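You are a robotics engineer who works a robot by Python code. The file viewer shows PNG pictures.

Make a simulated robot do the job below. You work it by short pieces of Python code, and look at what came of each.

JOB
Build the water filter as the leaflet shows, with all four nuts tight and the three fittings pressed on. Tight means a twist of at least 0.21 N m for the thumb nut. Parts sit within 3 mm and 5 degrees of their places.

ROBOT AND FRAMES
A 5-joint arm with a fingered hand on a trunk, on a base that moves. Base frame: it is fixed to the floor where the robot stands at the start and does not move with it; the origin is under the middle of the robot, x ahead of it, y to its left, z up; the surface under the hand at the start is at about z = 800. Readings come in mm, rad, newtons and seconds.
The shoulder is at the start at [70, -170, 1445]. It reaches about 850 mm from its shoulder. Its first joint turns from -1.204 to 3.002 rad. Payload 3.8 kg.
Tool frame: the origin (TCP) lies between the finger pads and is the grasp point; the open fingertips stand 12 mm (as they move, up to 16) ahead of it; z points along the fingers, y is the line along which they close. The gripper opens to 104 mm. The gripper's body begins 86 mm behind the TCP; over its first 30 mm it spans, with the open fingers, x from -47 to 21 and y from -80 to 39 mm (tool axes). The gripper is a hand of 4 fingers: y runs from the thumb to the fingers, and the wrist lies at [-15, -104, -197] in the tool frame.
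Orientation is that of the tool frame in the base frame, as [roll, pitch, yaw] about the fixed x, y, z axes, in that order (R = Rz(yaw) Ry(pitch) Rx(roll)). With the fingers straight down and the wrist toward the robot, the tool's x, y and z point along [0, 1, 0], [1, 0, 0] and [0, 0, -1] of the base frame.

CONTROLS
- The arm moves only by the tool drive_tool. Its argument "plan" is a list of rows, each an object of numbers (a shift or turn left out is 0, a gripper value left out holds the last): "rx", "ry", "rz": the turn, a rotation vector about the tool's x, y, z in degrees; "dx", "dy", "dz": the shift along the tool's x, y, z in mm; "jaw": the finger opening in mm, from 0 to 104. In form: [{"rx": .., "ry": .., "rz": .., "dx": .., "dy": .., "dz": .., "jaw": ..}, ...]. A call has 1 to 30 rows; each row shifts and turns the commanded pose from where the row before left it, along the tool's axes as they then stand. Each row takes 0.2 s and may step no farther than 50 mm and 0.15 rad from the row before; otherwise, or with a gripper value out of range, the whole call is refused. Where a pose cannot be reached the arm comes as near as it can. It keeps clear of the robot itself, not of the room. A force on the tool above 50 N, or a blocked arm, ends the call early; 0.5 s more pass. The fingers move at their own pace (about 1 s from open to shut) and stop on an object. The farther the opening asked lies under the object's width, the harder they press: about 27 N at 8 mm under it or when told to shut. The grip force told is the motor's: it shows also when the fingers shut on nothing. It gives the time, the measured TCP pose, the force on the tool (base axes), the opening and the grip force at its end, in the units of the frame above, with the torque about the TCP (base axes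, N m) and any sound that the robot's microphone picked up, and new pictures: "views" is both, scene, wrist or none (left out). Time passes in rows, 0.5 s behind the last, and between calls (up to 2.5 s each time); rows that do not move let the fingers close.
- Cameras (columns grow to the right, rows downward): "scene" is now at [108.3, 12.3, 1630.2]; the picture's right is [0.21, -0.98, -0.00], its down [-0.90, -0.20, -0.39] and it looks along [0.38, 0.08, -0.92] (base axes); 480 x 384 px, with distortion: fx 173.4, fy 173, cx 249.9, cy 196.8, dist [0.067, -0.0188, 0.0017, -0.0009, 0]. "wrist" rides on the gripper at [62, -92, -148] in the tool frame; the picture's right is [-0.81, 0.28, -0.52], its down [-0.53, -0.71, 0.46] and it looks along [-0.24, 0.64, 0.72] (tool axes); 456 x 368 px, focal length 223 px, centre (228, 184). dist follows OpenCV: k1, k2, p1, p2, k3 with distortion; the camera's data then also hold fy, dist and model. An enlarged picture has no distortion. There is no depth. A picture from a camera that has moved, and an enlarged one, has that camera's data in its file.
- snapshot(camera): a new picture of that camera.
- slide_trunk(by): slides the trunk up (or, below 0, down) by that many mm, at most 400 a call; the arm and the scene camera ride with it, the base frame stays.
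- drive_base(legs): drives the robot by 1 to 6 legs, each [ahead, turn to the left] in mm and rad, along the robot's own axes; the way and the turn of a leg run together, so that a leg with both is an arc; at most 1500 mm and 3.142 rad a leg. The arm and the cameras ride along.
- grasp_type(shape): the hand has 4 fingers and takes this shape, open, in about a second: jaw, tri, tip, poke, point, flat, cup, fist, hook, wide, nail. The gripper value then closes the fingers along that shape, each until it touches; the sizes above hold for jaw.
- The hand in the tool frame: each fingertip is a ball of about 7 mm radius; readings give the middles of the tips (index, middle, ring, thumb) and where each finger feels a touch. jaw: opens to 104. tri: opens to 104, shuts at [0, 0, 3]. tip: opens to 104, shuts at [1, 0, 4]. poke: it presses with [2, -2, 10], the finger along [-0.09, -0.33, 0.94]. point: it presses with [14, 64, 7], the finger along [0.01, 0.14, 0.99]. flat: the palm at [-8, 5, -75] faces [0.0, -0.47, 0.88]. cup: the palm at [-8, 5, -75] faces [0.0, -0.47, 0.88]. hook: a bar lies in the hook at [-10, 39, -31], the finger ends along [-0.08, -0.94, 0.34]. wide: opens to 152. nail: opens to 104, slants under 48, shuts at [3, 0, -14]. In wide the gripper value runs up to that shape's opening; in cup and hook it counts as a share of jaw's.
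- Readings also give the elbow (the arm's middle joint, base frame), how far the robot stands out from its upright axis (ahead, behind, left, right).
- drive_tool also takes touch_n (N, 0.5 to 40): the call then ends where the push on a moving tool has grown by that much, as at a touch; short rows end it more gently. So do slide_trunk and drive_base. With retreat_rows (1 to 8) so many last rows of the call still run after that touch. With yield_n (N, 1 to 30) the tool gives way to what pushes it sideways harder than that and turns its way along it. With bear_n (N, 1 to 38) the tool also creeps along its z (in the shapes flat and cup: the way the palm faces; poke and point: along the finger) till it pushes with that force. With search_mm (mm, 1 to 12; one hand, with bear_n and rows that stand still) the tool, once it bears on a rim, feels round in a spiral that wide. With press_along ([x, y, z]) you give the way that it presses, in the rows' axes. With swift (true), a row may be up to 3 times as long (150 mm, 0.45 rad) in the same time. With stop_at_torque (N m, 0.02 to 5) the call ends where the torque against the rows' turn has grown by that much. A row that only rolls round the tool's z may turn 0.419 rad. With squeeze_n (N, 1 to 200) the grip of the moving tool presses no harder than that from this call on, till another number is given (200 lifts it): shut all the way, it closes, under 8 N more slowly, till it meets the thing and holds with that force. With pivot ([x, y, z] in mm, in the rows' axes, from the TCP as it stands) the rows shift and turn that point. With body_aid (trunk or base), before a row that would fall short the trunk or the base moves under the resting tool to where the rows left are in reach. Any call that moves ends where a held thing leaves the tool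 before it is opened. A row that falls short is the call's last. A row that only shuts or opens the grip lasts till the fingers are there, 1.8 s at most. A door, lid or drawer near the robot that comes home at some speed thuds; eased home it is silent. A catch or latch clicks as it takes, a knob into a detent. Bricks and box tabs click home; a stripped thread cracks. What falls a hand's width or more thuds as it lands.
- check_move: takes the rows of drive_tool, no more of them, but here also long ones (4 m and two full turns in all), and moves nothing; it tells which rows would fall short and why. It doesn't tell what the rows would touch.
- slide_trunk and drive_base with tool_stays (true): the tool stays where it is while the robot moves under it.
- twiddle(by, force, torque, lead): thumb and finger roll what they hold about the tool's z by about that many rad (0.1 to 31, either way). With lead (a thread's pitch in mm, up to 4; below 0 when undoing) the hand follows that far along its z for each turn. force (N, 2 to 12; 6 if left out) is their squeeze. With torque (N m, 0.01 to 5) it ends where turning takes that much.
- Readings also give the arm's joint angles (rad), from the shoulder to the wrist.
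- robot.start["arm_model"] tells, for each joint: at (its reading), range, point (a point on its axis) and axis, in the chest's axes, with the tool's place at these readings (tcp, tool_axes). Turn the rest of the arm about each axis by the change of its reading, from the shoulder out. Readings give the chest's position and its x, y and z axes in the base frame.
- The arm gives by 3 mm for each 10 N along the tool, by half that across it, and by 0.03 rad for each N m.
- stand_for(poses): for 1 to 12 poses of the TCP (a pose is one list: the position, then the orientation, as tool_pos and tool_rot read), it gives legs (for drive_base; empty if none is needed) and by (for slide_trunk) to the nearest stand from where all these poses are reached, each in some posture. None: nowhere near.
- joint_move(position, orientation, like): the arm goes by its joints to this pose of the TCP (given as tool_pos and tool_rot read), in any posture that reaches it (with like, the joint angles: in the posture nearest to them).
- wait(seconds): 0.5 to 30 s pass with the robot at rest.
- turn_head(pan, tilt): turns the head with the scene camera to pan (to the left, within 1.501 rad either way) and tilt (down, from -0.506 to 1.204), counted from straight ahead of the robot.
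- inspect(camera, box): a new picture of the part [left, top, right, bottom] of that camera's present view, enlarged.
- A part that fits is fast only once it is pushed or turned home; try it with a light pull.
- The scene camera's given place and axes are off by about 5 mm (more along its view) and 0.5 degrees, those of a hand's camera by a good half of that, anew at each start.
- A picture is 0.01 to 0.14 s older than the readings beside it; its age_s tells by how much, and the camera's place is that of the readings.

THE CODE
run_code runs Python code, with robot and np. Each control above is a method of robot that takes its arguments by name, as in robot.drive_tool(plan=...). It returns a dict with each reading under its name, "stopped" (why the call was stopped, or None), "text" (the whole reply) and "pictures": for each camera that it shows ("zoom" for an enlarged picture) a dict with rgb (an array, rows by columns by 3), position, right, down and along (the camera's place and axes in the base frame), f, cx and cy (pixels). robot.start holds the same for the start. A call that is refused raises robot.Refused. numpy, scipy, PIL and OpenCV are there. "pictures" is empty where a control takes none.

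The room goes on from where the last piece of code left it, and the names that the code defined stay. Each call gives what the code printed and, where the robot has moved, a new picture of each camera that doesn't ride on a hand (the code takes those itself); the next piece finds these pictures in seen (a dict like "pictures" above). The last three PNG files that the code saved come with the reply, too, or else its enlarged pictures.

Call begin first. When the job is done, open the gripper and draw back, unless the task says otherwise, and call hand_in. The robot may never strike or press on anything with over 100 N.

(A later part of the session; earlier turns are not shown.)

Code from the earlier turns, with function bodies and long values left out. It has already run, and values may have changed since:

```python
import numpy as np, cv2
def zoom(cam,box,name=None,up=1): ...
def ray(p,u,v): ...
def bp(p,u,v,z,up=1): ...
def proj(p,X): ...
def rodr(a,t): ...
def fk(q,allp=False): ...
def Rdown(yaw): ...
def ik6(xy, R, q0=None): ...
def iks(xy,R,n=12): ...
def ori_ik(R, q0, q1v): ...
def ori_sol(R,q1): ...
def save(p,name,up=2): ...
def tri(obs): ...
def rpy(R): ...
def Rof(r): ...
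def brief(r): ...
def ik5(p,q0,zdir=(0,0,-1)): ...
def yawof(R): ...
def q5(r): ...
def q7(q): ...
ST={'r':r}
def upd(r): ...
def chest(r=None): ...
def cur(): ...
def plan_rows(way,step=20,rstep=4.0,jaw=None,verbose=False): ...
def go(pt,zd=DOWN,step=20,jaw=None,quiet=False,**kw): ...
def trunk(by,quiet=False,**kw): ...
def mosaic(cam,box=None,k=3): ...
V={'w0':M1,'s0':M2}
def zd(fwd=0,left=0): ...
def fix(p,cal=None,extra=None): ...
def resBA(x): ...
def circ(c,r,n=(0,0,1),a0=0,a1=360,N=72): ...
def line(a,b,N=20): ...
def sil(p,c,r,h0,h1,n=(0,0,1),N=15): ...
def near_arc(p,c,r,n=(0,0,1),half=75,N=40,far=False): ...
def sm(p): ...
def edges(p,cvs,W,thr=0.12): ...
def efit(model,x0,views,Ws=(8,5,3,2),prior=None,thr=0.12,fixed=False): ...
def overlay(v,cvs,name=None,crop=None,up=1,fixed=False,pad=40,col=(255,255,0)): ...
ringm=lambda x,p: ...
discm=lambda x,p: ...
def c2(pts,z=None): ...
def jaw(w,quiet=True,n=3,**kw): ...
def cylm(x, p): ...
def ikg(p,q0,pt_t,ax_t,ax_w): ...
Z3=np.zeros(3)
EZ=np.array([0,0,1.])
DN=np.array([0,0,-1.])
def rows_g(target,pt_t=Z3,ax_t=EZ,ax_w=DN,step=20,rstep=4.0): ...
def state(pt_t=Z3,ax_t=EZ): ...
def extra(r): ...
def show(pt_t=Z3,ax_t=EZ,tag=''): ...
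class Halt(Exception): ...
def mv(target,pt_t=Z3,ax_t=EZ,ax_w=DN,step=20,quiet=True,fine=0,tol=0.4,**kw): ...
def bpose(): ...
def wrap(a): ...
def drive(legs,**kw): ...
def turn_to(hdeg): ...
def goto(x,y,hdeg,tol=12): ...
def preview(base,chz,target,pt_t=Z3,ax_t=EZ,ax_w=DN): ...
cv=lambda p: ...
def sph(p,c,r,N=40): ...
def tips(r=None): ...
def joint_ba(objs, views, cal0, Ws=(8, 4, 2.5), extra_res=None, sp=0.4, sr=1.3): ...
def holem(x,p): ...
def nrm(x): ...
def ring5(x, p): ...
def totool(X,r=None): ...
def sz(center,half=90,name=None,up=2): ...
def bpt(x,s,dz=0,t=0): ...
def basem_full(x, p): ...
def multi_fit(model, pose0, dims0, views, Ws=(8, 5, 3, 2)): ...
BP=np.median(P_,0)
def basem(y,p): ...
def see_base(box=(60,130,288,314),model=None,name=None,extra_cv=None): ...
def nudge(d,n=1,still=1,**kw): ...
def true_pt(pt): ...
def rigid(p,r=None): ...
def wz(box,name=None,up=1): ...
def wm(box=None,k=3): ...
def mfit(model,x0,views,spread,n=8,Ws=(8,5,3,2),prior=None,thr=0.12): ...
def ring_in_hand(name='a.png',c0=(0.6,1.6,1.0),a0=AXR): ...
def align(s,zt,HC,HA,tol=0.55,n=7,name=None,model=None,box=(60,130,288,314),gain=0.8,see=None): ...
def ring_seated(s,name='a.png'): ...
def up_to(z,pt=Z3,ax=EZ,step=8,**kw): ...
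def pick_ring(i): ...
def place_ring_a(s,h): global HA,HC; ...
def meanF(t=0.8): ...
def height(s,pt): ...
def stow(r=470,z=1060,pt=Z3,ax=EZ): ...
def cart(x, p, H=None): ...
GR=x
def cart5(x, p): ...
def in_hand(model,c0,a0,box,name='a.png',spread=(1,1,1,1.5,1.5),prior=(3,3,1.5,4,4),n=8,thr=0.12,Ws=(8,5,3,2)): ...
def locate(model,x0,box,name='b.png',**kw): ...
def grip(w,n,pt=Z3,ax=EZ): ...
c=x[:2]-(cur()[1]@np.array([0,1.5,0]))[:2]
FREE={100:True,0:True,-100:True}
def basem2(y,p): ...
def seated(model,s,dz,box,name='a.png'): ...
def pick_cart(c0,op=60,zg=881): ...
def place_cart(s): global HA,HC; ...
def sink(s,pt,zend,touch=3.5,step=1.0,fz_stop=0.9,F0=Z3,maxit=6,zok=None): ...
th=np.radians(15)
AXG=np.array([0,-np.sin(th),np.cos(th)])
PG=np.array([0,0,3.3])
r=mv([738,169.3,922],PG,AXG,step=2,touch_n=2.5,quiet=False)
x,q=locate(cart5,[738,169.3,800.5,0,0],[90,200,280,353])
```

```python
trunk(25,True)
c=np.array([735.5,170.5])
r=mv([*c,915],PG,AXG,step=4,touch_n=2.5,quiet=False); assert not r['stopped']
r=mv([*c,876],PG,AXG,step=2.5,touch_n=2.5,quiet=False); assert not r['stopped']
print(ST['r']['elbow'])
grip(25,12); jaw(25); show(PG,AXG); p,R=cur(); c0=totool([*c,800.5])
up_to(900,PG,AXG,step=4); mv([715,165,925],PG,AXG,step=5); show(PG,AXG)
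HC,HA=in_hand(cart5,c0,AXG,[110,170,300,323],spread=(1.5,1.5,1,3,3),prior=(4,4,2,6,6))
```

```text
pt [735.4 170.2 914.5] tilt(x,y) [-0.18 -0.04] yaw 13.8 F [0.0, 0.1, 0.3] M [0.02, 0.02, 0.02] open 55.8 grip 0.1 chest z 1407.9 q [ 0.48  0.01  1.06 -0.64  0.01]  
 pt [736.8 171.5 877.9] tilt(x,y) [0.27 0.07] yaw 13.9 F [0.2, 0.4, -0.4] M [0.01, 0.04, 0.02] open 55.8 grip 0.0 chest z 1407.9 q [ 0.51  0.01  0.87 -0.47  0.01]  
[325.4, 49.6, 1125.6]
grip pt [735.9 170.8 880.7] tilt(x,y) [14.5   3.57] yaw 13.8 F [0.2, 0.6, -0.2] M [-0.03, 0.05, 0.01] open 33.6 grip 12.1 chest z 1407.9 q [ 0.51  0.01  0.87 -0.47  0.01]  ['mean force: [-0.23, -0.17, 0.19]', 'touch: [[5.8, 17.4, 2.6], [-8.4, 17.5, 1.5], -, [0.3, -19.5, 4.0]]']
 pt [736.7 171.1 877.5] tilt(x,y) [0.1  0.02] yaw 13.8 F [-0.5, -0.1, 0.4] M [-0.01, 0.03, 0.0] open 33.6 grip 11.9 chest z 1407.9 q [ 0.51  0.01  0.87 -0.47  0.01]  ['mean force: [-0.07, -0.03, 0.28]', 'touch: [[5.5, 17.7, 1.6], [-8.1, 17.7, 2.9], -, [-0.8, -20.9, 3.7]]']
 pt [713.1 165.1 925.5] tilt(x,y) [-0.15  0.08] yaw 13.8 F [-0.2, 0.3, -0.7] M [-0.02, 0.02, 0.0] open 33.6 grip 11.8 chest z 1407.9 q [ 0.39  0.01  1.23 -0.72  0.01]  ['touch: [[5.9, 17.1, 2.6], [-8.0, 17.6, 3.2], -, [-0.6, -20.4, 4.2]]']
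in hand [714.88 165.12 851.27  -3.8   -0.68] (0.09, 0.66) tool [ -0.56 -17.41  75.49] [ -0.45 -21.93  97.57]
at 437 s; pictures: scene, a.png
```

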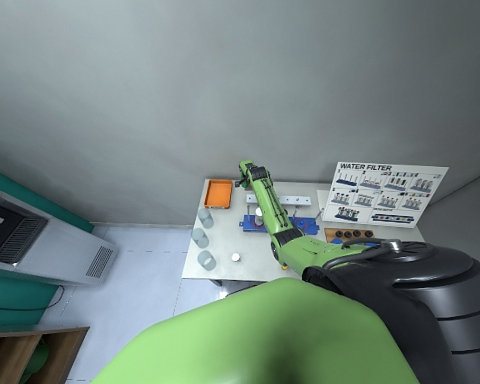

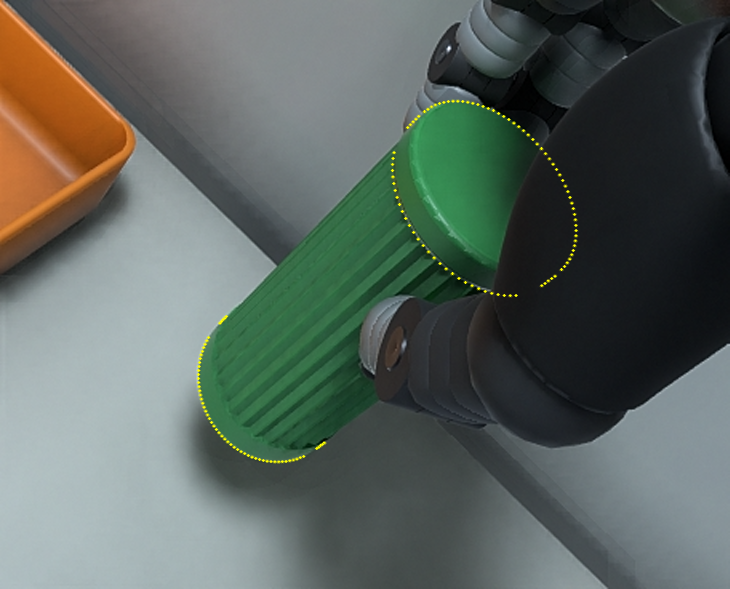

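```python
up_to(940,HC,HA,step=10); trunk(55,True); mv([690,155,1020],HC,HA,step=12); mv([520,110,1020],HC,HA,step=12); turn_to(-8)
HC,HA=in_hand(cart5,HC,HA,[110,170,300,323],None,spread=(1.5,1.5,1,3,3),prior=(4,4,1,6,6))
place_cart(-100)
```

```text
in hand [ 468.43  -73.46 1019.96   -2.94    0.82] (0.09, 0.67) tool [ -1.79 -15.56  76.57] [ -1.19 -19.    98.17]
 pt [476.4 -95.8 890.7] tilt(x,y) [-0.36 -0.15] yaw -12.0 F [0.1, -0.2, -1.2] M [-0.01, 0.01, 0.0] open 31.3 grip 11.5 chest z 1463.2 q [-0.13  0.08  1.87 -0.91  0.12]  ['touch: [[7.1, 17.1, 2.7], [-7.8, 18.7, 3.0], -, [0.7, -19.4, 3.8]]']
in hand [477.56 -93.19 890.6   -0.36  -2.98] (0.14, 0.64) tool [  1.   -15.    76.76] [  2.19 -18.71  98.21]
  base [487.41   5.01 -14.41 831.9 ] (0.12, 0.32) err [-2.13  0.02 -0.79] tilt [ 0.17 -0.15]
  base [488.84   4.89 -14.52 832.14] (0.14, 0.32) err [-1.32 -0.27 -0.25] tilt [ 0.28 -0.17]
  base [487.08   3.66 -14.31 831.26] (0.11, 0.3) err [ 0.36  0.09 -0.33] tilt [ 0.28 -0.17]
at 455 s; pictures: scene, b.png, a.png
```

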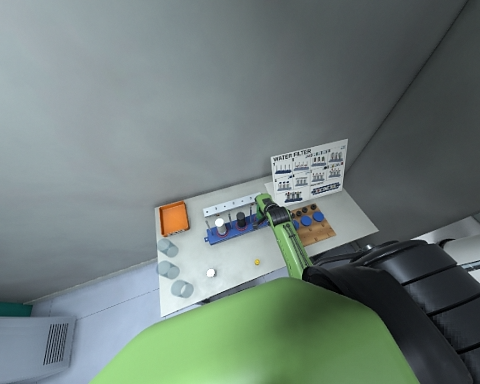

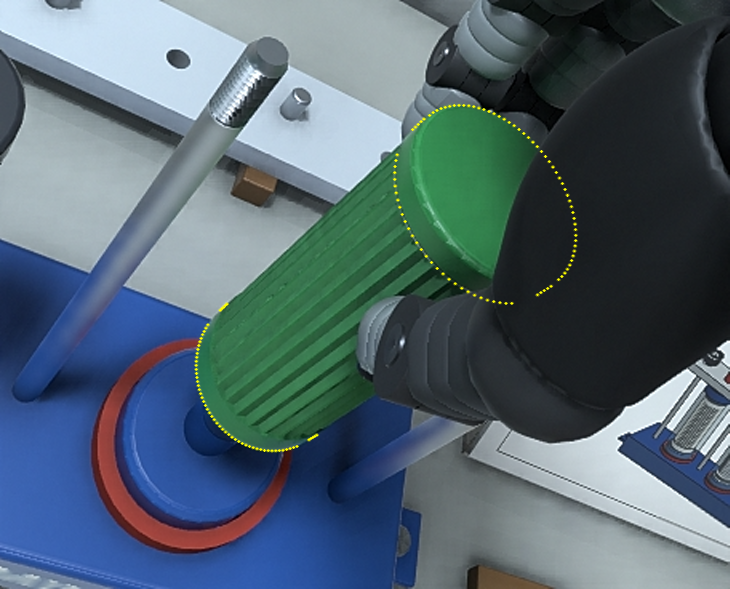

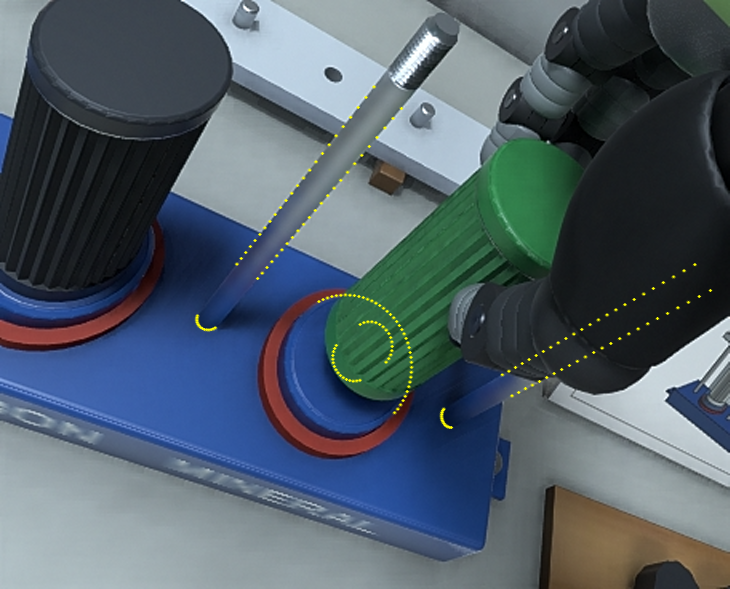

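```python
HC,HA=in_hand(cart5,HC,HA,[110,170,300,323],None,prior=(2,2,.5,3,3),n=4)
align(-100,35,HC,HA,model=basem2,box=(50,150,300,352))
res=sink(-100,HC,11.5,zok=15.5); print(res); show(HC,HA)
z=wz([110,170,300,323],'a.png',1.3)
```

```text
in hand [477.06 -96.15 866.85  -0.67   0.56] (0.08, 0.67) tool [  0.8  -15.06  76.49] [  1.97 -18.49  98.26]
  base [487.09   3.65 -14.34 831.27] (0.1, 0.3) err [ 0.49  0.26 -0.58] tilt [ 0.39 -0.32]
  base [487.07   3.65 -14.29 831.25] (0.08, 0.3) err [ 0.5   0.35 -0.5 ] tilt [ 0.39 -0.32]
  base [487.05   3.68 -14.38 831.42] (0.13, 0.32) err [-0.08 -0.11 -0.72] tilt [ 0.39 -0.32]
  at [ 0.13  0.93 16.54] F [-0.27  0.24  0.54] M [-0.01  0.01 -0.01] stopped True
  at [-1.29 -0.07 15.14] F [-0.09  0.63  0.43] M [ 0.02 -0.01  0.  ] stopped True
seated
 pt [478.1 -95.1 846.3] tilt(x,y) [ 0.61 -0.36] yaw -9.3 F [-0.5, 1.0, 2.0] M [0.02, -0.01, 0.0] open 30.0 grip 12.3 chest z 1463.2 q [-0.14  0.07  1.72 -0.74  0.06]  ['mean force: [-0.09, 0.63, 0.43]', 'touch: [[5.6, 16.6, 2.8], [-8.2, 18.0, 3.5], -, [-0.6, -19.7, 3.7]]']
at 465 s; pictures: scene, a.png
```

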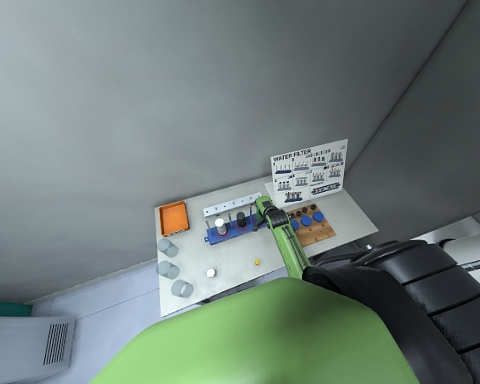

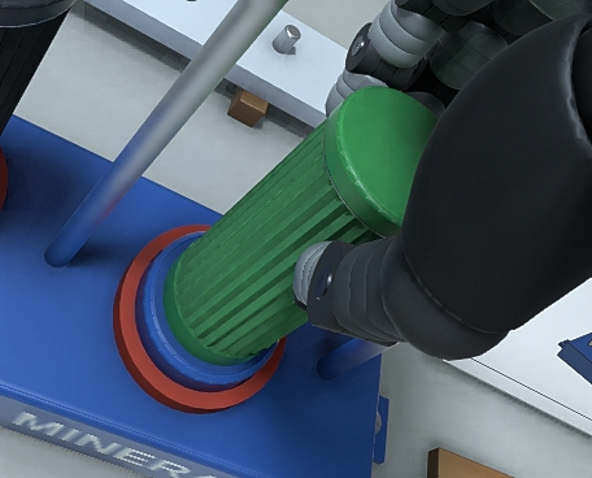

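```python
jaw(58); FREE[-100]=False
p,R=cur(); ax=R.T@DN
up_to(1030,Z3,ax,step=6,touch_n=5)
mv([400,-80,1030]); mv([385,-60,985],ax_w=zd(12,0),quiet=False)
V['w12']=wm([0,30,300,330]); z=V['w12']
y,q=efit(basem2,BP,[z],Ws=(9,5,3,2),prior=[2,2,.3,.6]); print(y,q); xs_=[]
for s in (100,0,-100):
    x,q2=mfit(cart5,[*bpt(y,s,14),0,0],[z],[.5,.5,.5,.5,.5],n=3,prior=[2,2,1,3,3],Ws=(5,3,2)); print('seated rel',x[:3]-bpt(y,s),x[3:],q2); xs_.append(x)
overlay(z,lambda p:sum([cart5(x,p) for x in xs_],[]),'a.png')
```

```text
pt [384.3 -59.6 985.9] tilt(x,y) [11.66  0.17] yaw -11.3 F [-0.2, -0.4, 0.0] M [-0.01, -0.02, 0.01] open 57.7 grip 0.0 chest z 1463.2 q [-0.44  0.04  2.16 -0.87  0.11]  
[488.15   5.21 -14.3  831.83] (0.1, 0.74)
seated rel [ 0.12 -0.4  14.61] [-1.19 -0.74] (0.13, 0.91)
seated rel [-0.38  0.5  14.34] [-1.53  0.02] (0.08, 0.88)
seated rel [ 0.13 -0.61 14.63] [-1.66  0.75] (0.12, 0.78)
at 474 s; pictures: scene, a.png
```

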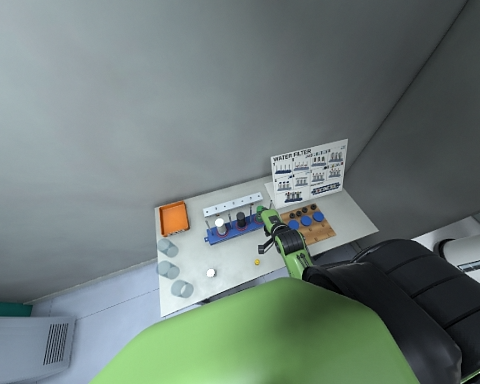

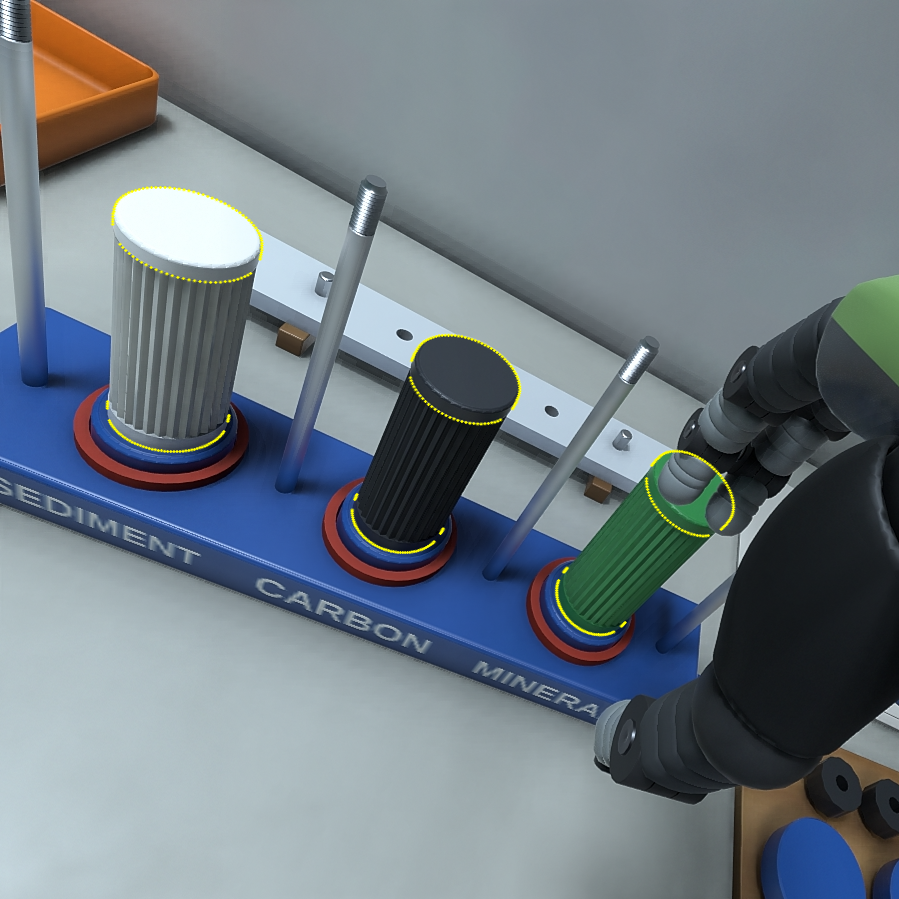

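```python
mv([400,-60,1040]); stow(r=430,z=1080); jaw(78); turn_to(48)
TB={0:np.array([517.5,352.]),1:np.array([423.5,366.]),2:np.array([323.5,328.])}
mv([360,320,1020],quiet=False); V['w13']=wm([0,60,300,368]); save(V['w13'],'a.png',1)
mv([*TB[1],965],quiet=False); V['w14']=wm([20,100,300,368]); save(V['w14'],'b.png',1)
```

```text
!! pt [ 373.5  327.3 1031. ] tilt(x,y) [ 0.02 -0.06] yaw 51.1 F [-0.6, -0.3, 0.3] M [0.0, 0.01, 0.01] open 77.9 grip 0.0 chest z 1463.7 q [-0.33 -0.06  2.35 -1.37 -0.09]  ["out of reach, approached as far as the arm can: row 6 (row 6: the arm would meet the robot's body; short by 19.0 mm and 0.017 rad)"]
Traceback (most recent call last):
  File "code73", line 4, in <module>
    mv([360,320,1020],quiet=False); V['w13']=wm([0,60,300,368]); save(V['w13'],'a.png',1)
    ~~^^^^^^^^^^^^^^^^^^^^^^^^^^^^
  File "code27", line 44, in mv
    raise Halt()
Halt
at 483 s; pictures: scene
```

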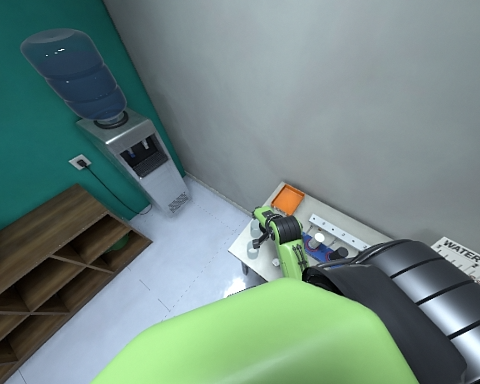

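```python
stow(r=420,z=1060); turn_to(57)
V['w13']=wm([0,100,300,368]); save(V['w13'],'a.png',1); show()
mv([*TB[1],1000]); mv([*TB[1],960],quiet=False); V['w14']=wm([20,100,300,368]); save(V['w14'],'b.png',1)
```

```text
pt [ 399.5  415.5 1057.5] tilt(x,y) [-0.11  0.04] yaw 53.6 F [0.5, 0.4, -0.5] M [-0.03, 0.03, 0.01] open 77.9 grip 0.0 chest z 1463.4 q [-0.11  0.04  2.27 -1.51  0.08]  
 pt [422.4 367.4 959.9] tilt(x,y) [ 0.07 -0.01] yaw 47.1 F [0.3, -0.1, -0.3] M [-0.01, 0.03, -0.01] open 77.9 grip 0.1 chest z 1463.5 q [-0.29  0.17  2.05 -1.13  0.28]
at 490 s; pictures: scene, a.png, b.png
```

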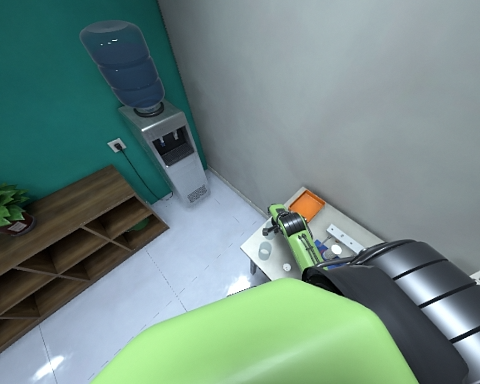

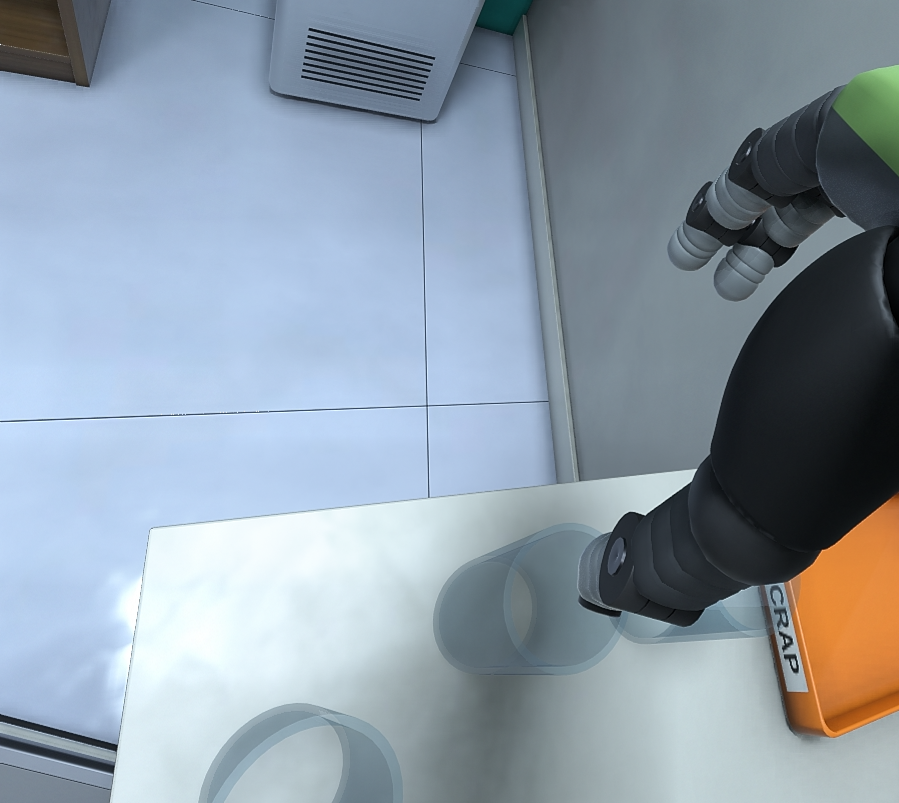

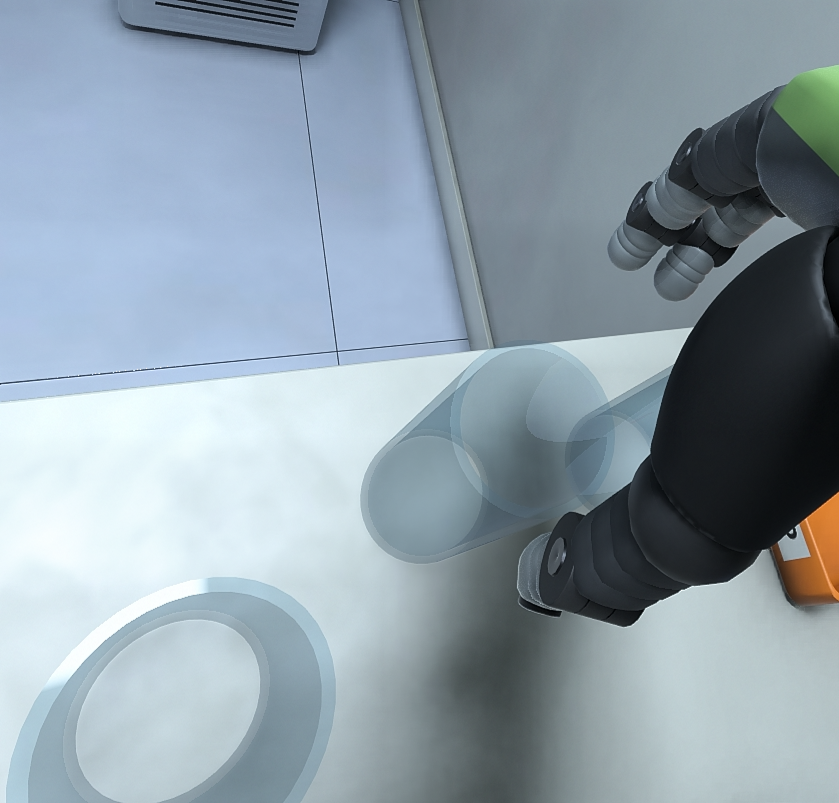

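```python
def tubefull(x,p): # x,y,zbot,H,ro,ri
    b=x[:3]; t=b+[0,0,x[3]]
    return [circ(t,x[4]),circ(t,x[5]),circ(b,x[4]),circ(b,x[5])]+sil(p,b,x[4],5,x[3]-5)
for i,vs_ in [(1,['w13','w14']),(2,['w13','w14'])]:
    x,q=mfit(tubefull,[*TB[i],800.5,118,28.5,25.5],[V[k] for k in vs_],[1.5,1.5,0,2,.3,.3],n=8,Ws=(8,5,3,2),prior=[5,5,.7,6,2,2],thr=.06); print(x,q); TB[i]=x[:2]; globals()['xt%d'%i]=x
overlay(V['w14'],lambda p:tubefull(xt1,p)+tubefull(xt2,p),'a.png',[0,300,700,803],1.5)
```

```text
[421.12 370.29 800.12 117.79  27.62  27.59] (0.34, 0.45)
[325.32 331.88 800.56 112.96  28.21  25.18] (0.29, 0.36)
at 490 s; pictures: a.png
```

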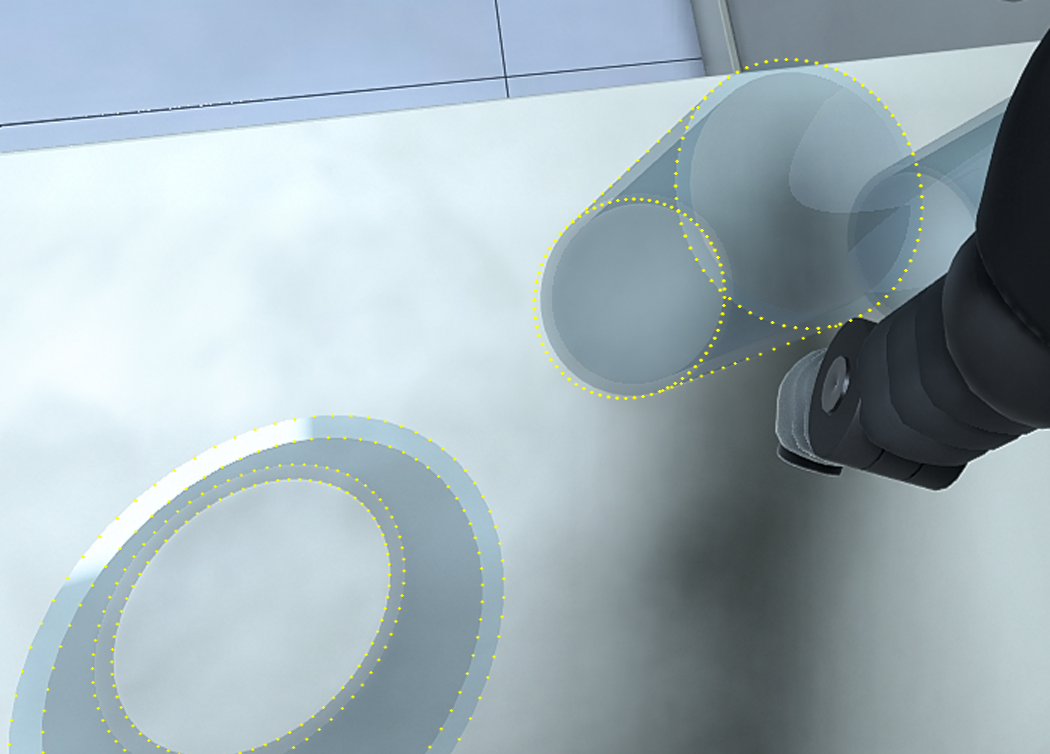

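```python
for k in ['w14','w13']:
    x,q=mfit(tubefull,[423,369,800.5,113,28.2,25.2],[V[k]],[1.5,1.5,0,0,0,0],n=8,Ws=(5,3,2),prior=[5,5,.3,1,.15,.15],thr=.06); print(x,q)
    if k=='w14': xt1=x
overlay(V['w14'],lambda p:tubefull(xt1,p),'a.png',[330,320,700,600],2.5)
```

```text
[423.33 370.79 800.51 113.37  28.21  25.19] (0.12, 0.86)
[421.87 370.44 800.49 113.15  28.02  25.05] (0.15, 0.76)
at 490 s; pictures: a.png
```

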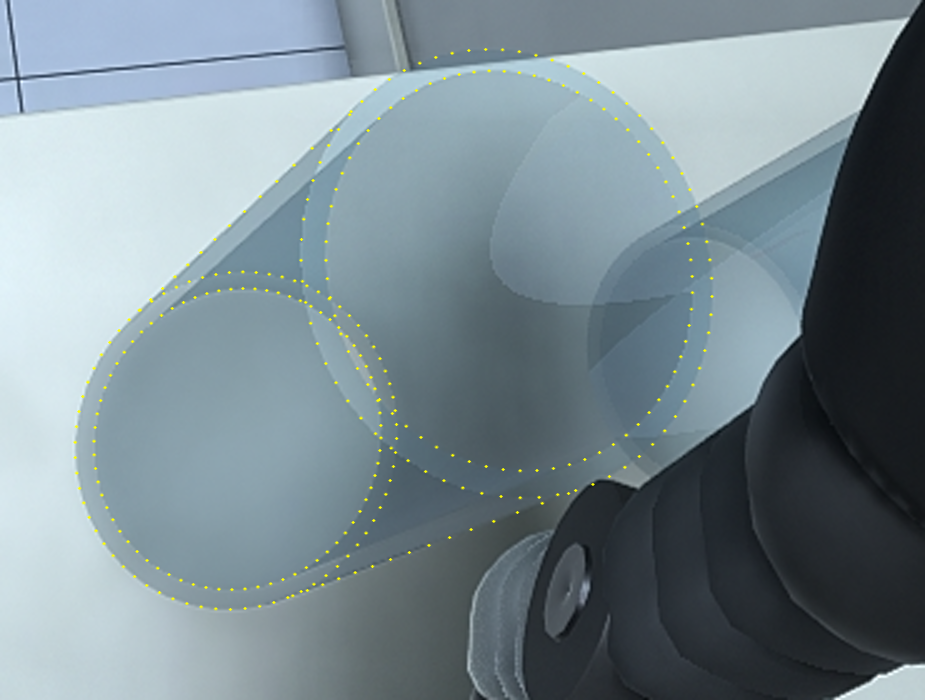

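```python
HT=113.2
def tube5(x,p):
    n=nrm(x[3:5]/100); b=x[:3]; t=b+HT*n
    return [circ(t,28.2,n),circ(t,25.2,n),circ(b,28.2,n),circ(b,25.2,n)]+sil(p,b,28.2,5,HT-5,n)
TBOX=[100,165,300,326]
def pick_tube(c0,zg=896):
    mv([*c0,1000]); mv([*c0,945],quiet=False)
    x,q=locate(tube5,[*c0,800.5,0,0],[100,180,290,333],thr=.06,Ws=(5,3,2),n=10); assert q[1]>.5 and np.linalg.norm(x[:2]-c0)<5
    c=x[:2]-(cur()[1]@np.array([0,.5,0]))[:2]
    r=mv([*c,zg],step=4,touch_n=2.5,quiet=False); assert not r['stopped']
    grip(42,12); jaw(42); z0=cur()[0][2]
    up_to(935,step=5); show()
    return in_hand(tube5,[-.5,.5,z0-800.5],EZ,TBOX,thr=.06,Ws=(5,3,2),n=12)
HC,HA=pick_tube(np.array([423,370.5]))
```

```text
pt [423.3 370.7 943.3] tilt(x,y) [-0.18 -0.03] yaw 47.6 F [-0.9, -0.4, -0.4] M [-0.04, -0.01, 0.01] open 77.9 grip 0.0 chest z 1463.5 q [-0.28  0.16  1.98 -1.07  0.26]  
located [423.15 370.48 800.66   0.28   0.17] (0.13, 0.8)
 pt [421.2 369.2 898.3] tilt(x,y) [ 0.03 -0.14] yaw 48.9 F [-0.3, 0.5, -0.6] M [-0.01, -0.03, 0.01] open 77.9 grip 0.0 chest z 1463.5 q [-0.28  0.14  1.83 -0.91  0.23]  
grip pt [421.6 369.2 897.8] tilt(x,y) [ 0.03 -0.14] yaw 48.9 F [0.5, 0.0, -0.6] M [0.04, -0.01, -0.01] open 48.2 grip 12.0 chest z 1463.5 q [-0.28  0.14  1.82 -0.91  0.23]  ['mean force: [0.01, 0.04, -0.04]', 'touch: [[7.8, 25.8, 4.2], [-7.7, 24.4, 3.8], -, [-0.5, -29.1, 3.3]]']
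 pt [420.7 368.4 934.5] tilt(x,y) [ 0.11 -0.14] yaw 48.2 F [-0.3, -0.6, -0.5] M [-0.01, -0.01, 0.0] open 47.9 grip 11.8 chest z 1463.5 q [-0.29  0.15  1.96 -1.04  0.24]  ['touch: [[7.5, 24.8, 3.6], [-8.2, 24.4, 3.9], -, [-0.6, -28.9, 3.5]]']
in hand [420.75 368.11 837.8    0.44   0.85] (0.13, 0.67) tool [ 0.06 -0.13 96.7 ] [  0.06  -0.87 100.  ]
at 501 s; pictures: scene, b.png, a.png
```

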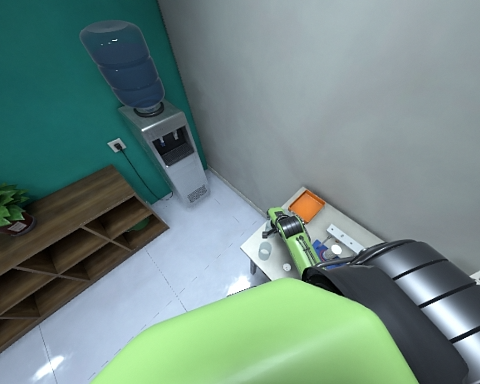

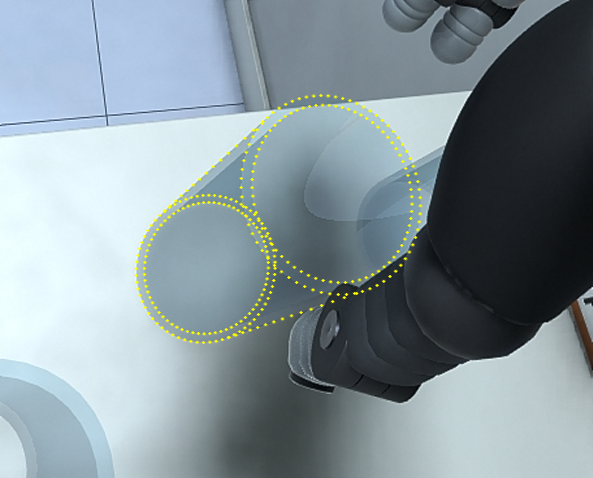

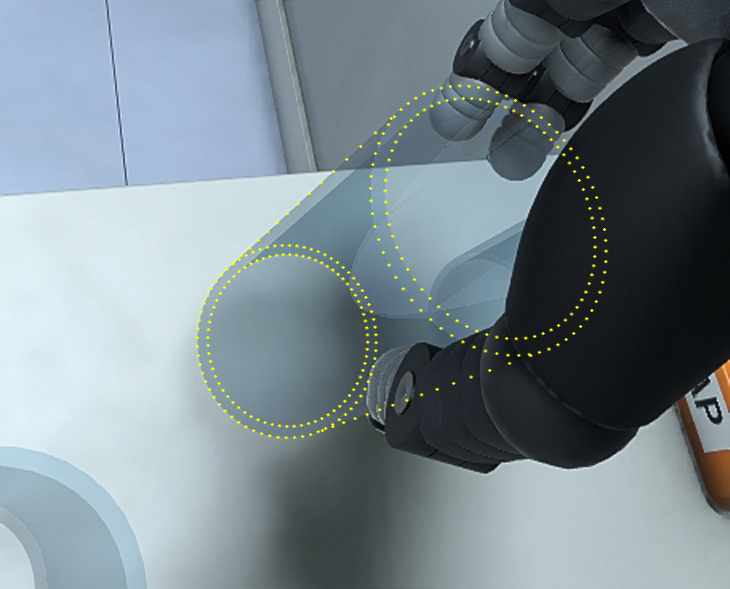

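```python
def carry(h,zb=1018,r=470):
    up_to(930,HC,HA,step=12); c,Rc=chest(); t=c+Rc@np.array([r,-170,0]); t[2]=zb; mv(t,HC,HA,step=12)
    if h is not None: turn_to(h)
def tube_hand(name=None,n=10,prior=(3,3,.5,3,3)):
    global HC,HA
    HC,HA=in_hand(tube5,HC,HA,TBOX,name,thr=.06,Ws=(5,3,2),n=n,prior=prior,spread=(1.2,1.2,.2,1.3,1.3))
def place_tube_a(s):
    mv(bpt(BP,s,187),HC,HA,step=12); mv(bpt(BP,s,128),HC,HA,step=6,quiet=False)
    tube_hand('c.png'); mv(bpt(BP,s,120),HC,HA,step=4); align(s,119,HC,HA,model=basem2,box=(20,170,265,368),tol=1.0,n=4)
    r=mv(bpt(BP,s,60),HC,HA,step=4,touch_n=3,quiet=False); assert not r['stopped']
    r=mv(bpt(BP,s,25),HC,HA,step=4,touch_n=3,quiet=False); assert not r['stopped']
    tube_hand('b.png'); mv(bpt(BP,s,20),HC,HA,step=3,touch_n=3)
    return align(s,18,HC,HA,name='a.png',model=basem2,box=(50,150,300,352))
carry(-8); place_tube_a(-100)
```

```text
pt [480.  -94.  958.8] tilt(x,y) [-0.05  0.05] yaw -14.4 F [0.2, 0.1, -1.2] M [0.03, -0.02, -0.01] open 47.0 grip 11.8 chest z 1463.5 q [ 0.04  0.09  2.08 -1.48  0.14]  ['touch: [[8.7, 26.2, 4.7], [-7.4, 25.0, 4.8], -, [1.0, -28.2, 3.2]]']
in hand [482.53 -92.15 957.41  -3.32  -0.29] (0.24, 0.5) tool [ 2.48  1.85 98.11] [ 1.1   2.38 99.97]
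  base [488.8    4.31 -14.25 832.29] (0.16, 0.47) err [ 0.31 -0.35 -0.07] tilt [0.14 0.03]
 pt [480.1 -97.5 889.2] tilt(x,y) [ 0.17 -0.1 ] yaw -13.4 F [-0.2, 0.4, -0.5] M [-0.01, 0.03, 0.02] open 47.2 grip 11.8 chest z 1463.5 q [ 0.    0.09  1.89 -1.27  0.13]  ['touch: [[7.5, 26.1, 4.3], [-7.9, 24.4, 4.4], -, [-0.1, -27.9, 2.9]]']
 pt [479.2 -94.2 855.1] tilt(x,y) [-0.05 -0.28] yaw -12.2 F [-0.5, -0.6, -0.5] M [-0.03, -0.01, -0.01] open 47.2 grip 12.1 chest z 1463.5 q [-0.02  0.07  1.79 -1.16  0.1 ]  ['touch: [[8.2, 26.1, 4.8], [-8.3, 24.1, 3.6], -, [-0.3, -27.7, 3.4]]']
in hand [478.25 -95.06 856.22   2.44  -0.18] (0.25, 0.41) tool [ 1.42  1.04 96.98] [ 1.26 -0.07 99.99]
  base [484.7    6.82 -12.03 843.1 ] (0.29, 0.27) err [-1.38  0.24  9.79] tilt [-0.21  0.2 ]
  base [487.47   5.89 -14.25 834.21] (0.17, 0.27) err [ 1.24 -0.88 -9.  ] tilt [-0.29  0.1 ]
  base [489.37   4.19 -14.23 831.14] (0.08, 0.27) err [ 1.44 -0.58 -3.77] tilt [-0.28  0.15]
  base [489.83   4.09 -14.21 828.02] (0.2, 0.25) err [ 1.51 -0.48 -4.89] tilt [-0.28  0.15]
  base [484.54   4.71  -9.28 838.48] (0.17, 0.22) err [-1.19  1.22 11.07] tilt [-0.16  0.13]
  base [490.49   2.95 -14.14 827.92] (0.2, 0.23) err [ 1.23 -0.48 -9.89] tilt [-0.16  0.13]
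  base [490.6    2.21 -14.2  826.26] (0.2, 0.25) err [-0.1  -0.36 -3.15] tilt [-0.28  0.15]
at 527 s; pictures: scene, c.png, b.png, a.png
```

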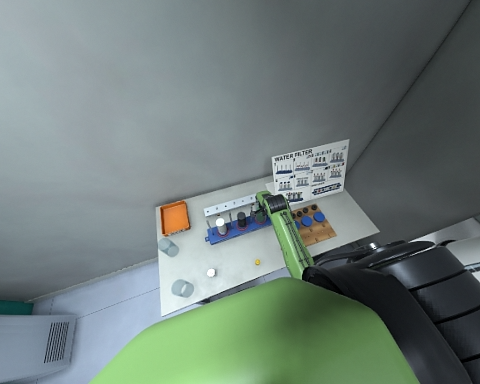

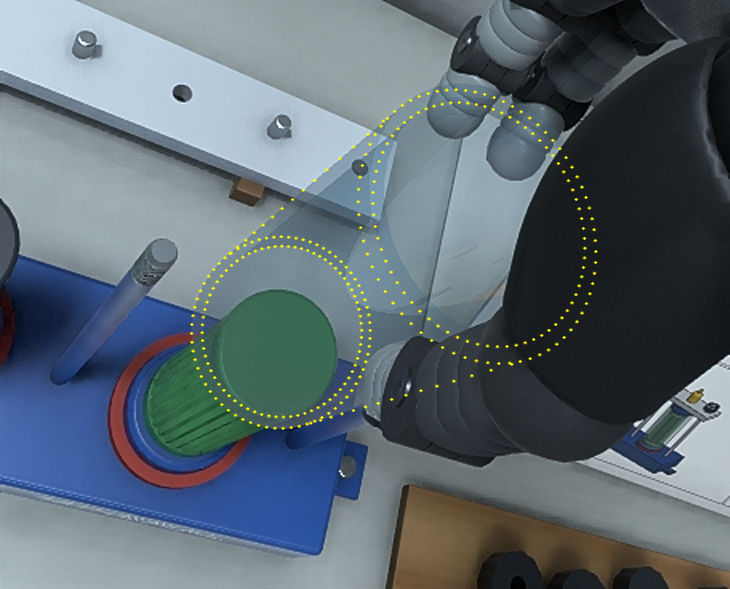

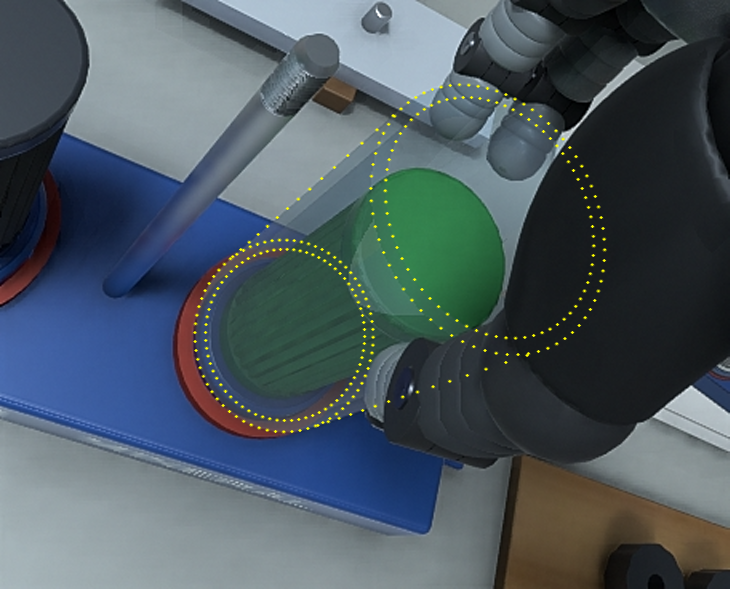

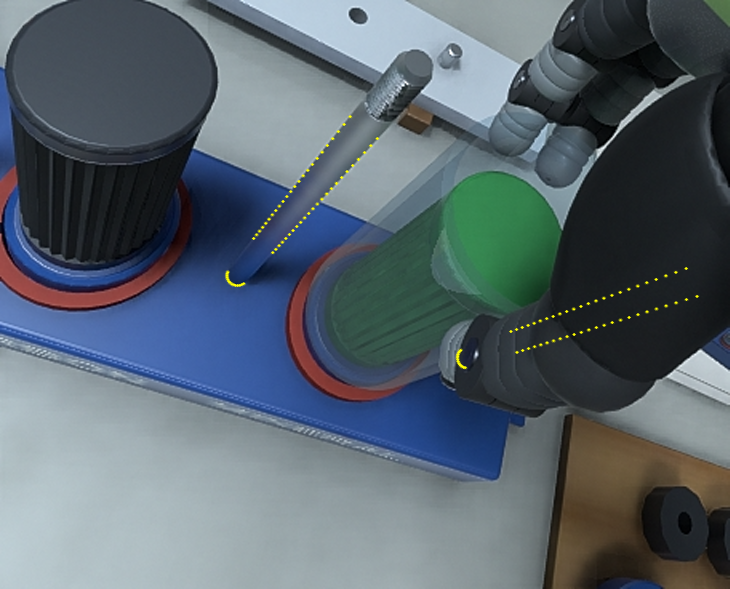

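```python
show(HC,HA); print(height(-100,HC))
def basem3f(x,p): # pose4 + wback,wfront,Lright,Lleft,ztop,rtop,zthread
    o=basem2(x[:4],p); wb,wf,Lr,Ll,zt,rt,zth=x[4:]
    o+=[line(bpt(x,-170,-.5,wb),bpt(x,170,-.5,wb),70),line(bpt(x,-170,-30,-wf),bpt(x,170,-30,-wf),70)]
    o+=[line(bpt(x,-Lr,-.5,-33),bpt(x,-Lr,-.5,33),16),line(bpt(x,Ll,-.5,-33),bpt(x,Ll,-.5,33),16)]
    for s in (150,50,-50,-150): o+=[near_arc(p,bpt(x,s,zt),rt,half=80,N=14,far=True),near_arc(p,bpt(x,s,zth),3.9,half=60,N=10)]
    return o
d,P_,m=multi_fit(basem3f,BP,[38,38,175,175,160,3.5,145],[V[k] for k in ['w2','w5','w6','w8','w12']],Ws=(10,6,3,2)); print(d,m); print(P_)
BD3=d
overlay(V['w12'],lambda p:basem3f(np.r_[P_[-1],d],p),'a.png',up=1.0)
```

```text
pt [481.3 -97.  847.4] tilt(x,y) [-0.28  0.15] yaw -12.3 F [-1.0, 0.2, -0.8] M [0.01, 0.01, -0.03] open 46.6 grip 11.9 chest z 1463.5 q [-0.03  0.07  1.76 -1.1   0.11]  ['touch: [[7.4, 26.3, 2.9], [-8.4, 24.8, 4.3], -, [-0.5, -29.1, 2.4]]']
[ 1.9  -1.95 16.2 ]
[ 38.88  38.86 174.28 173.79 161.66   2.83 143.64] 0.1404396007451027
[[488.29   4.43 -13.83 832.66]
 [488.93   3.52 -14.46 830.83]
 [488.76   5.98 -14.28 830.77]
 [488.37   4.3  -14.27 831.88]
 [488.21   5.22 -14.32 831.74]]
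at 527 s; pictures: a.png
```

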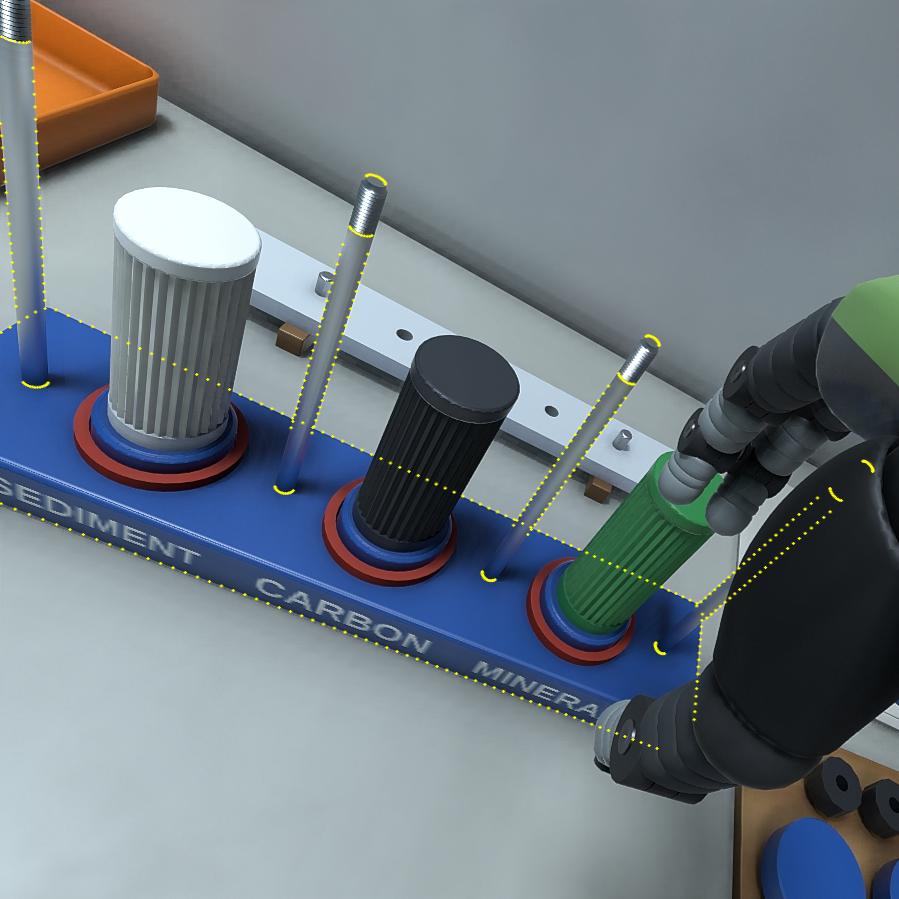

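```python
def basem3(y,p): return basem3f(np.r_[y,BD3],p)
BP=np.array([488.5,4.6,-14.25,831.5])
def see_base(box=(50,150,300,352),model=None,name=None,extra_cv=None):
    model=model or basem3; z=wz(list(box))
    y,q=mfit(model,BP,[z],[.8,.8,.05,.5],n=3,Ws=(6,4,2),prior=[2,2,.3,.6])
    if name: overlay(z,lambda p:model(y,p)+(extra_cv(p) if extra_cv else []),name,up=1.6)
    if np.abs(y-BP).max()>3.2: print('bad base fit',y,q); raise Halt()
    ST['y']=y; ST['zb']=z; return y,q
nudge((0,0,3),n=2)
tube_hand('b.png',n=14,prior=(2,2,.3,2,2))
align(-100,18,HC,HA,name='a.png',model=basem3,box=(50,150,300,352))
```

```text
in hand [479.81 -95.83 850.35   1.     0.8 ] (0.18, 0.46) tool [ 0.37  0.78 97.15] [  0.01  -0.25 100.  ]
bad base fit [490.62   2.96 -14.22 827.98] (0.3, 0.2)
Traceback (most recent call last):
  File "code80", line 12, in <module>
    align(-100,18,HC,HA,name='a.png',model=basem3,box=(50,150,300,352))
    ~~~~~^^^^^^^^^^^^^^^^^^^^^^^^^^^^^^^^^^^^^^^^^^^^^^^^^^^^^^^^^^^^^^
  File "code46", line 18, in align
    y,q=(see or see_base)(box,model,name); p,R=cur(); t=bpt(y,s,zt); e=t-(p+R@HC); a=np.degrees((R@HA)[:2])
        ~~~~~~~~~~~~~~~~~^^^^^^^^^^^^^^^^
  File "code80", line 8, in see_base
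    if np.abs(y-BP).max()>3.2: print('bad base fit',y,q); raise Halt()
                                                          ^^^^^^^^^^^^
Halt
at 528 s; pictures: scene, b.png, a.png
```

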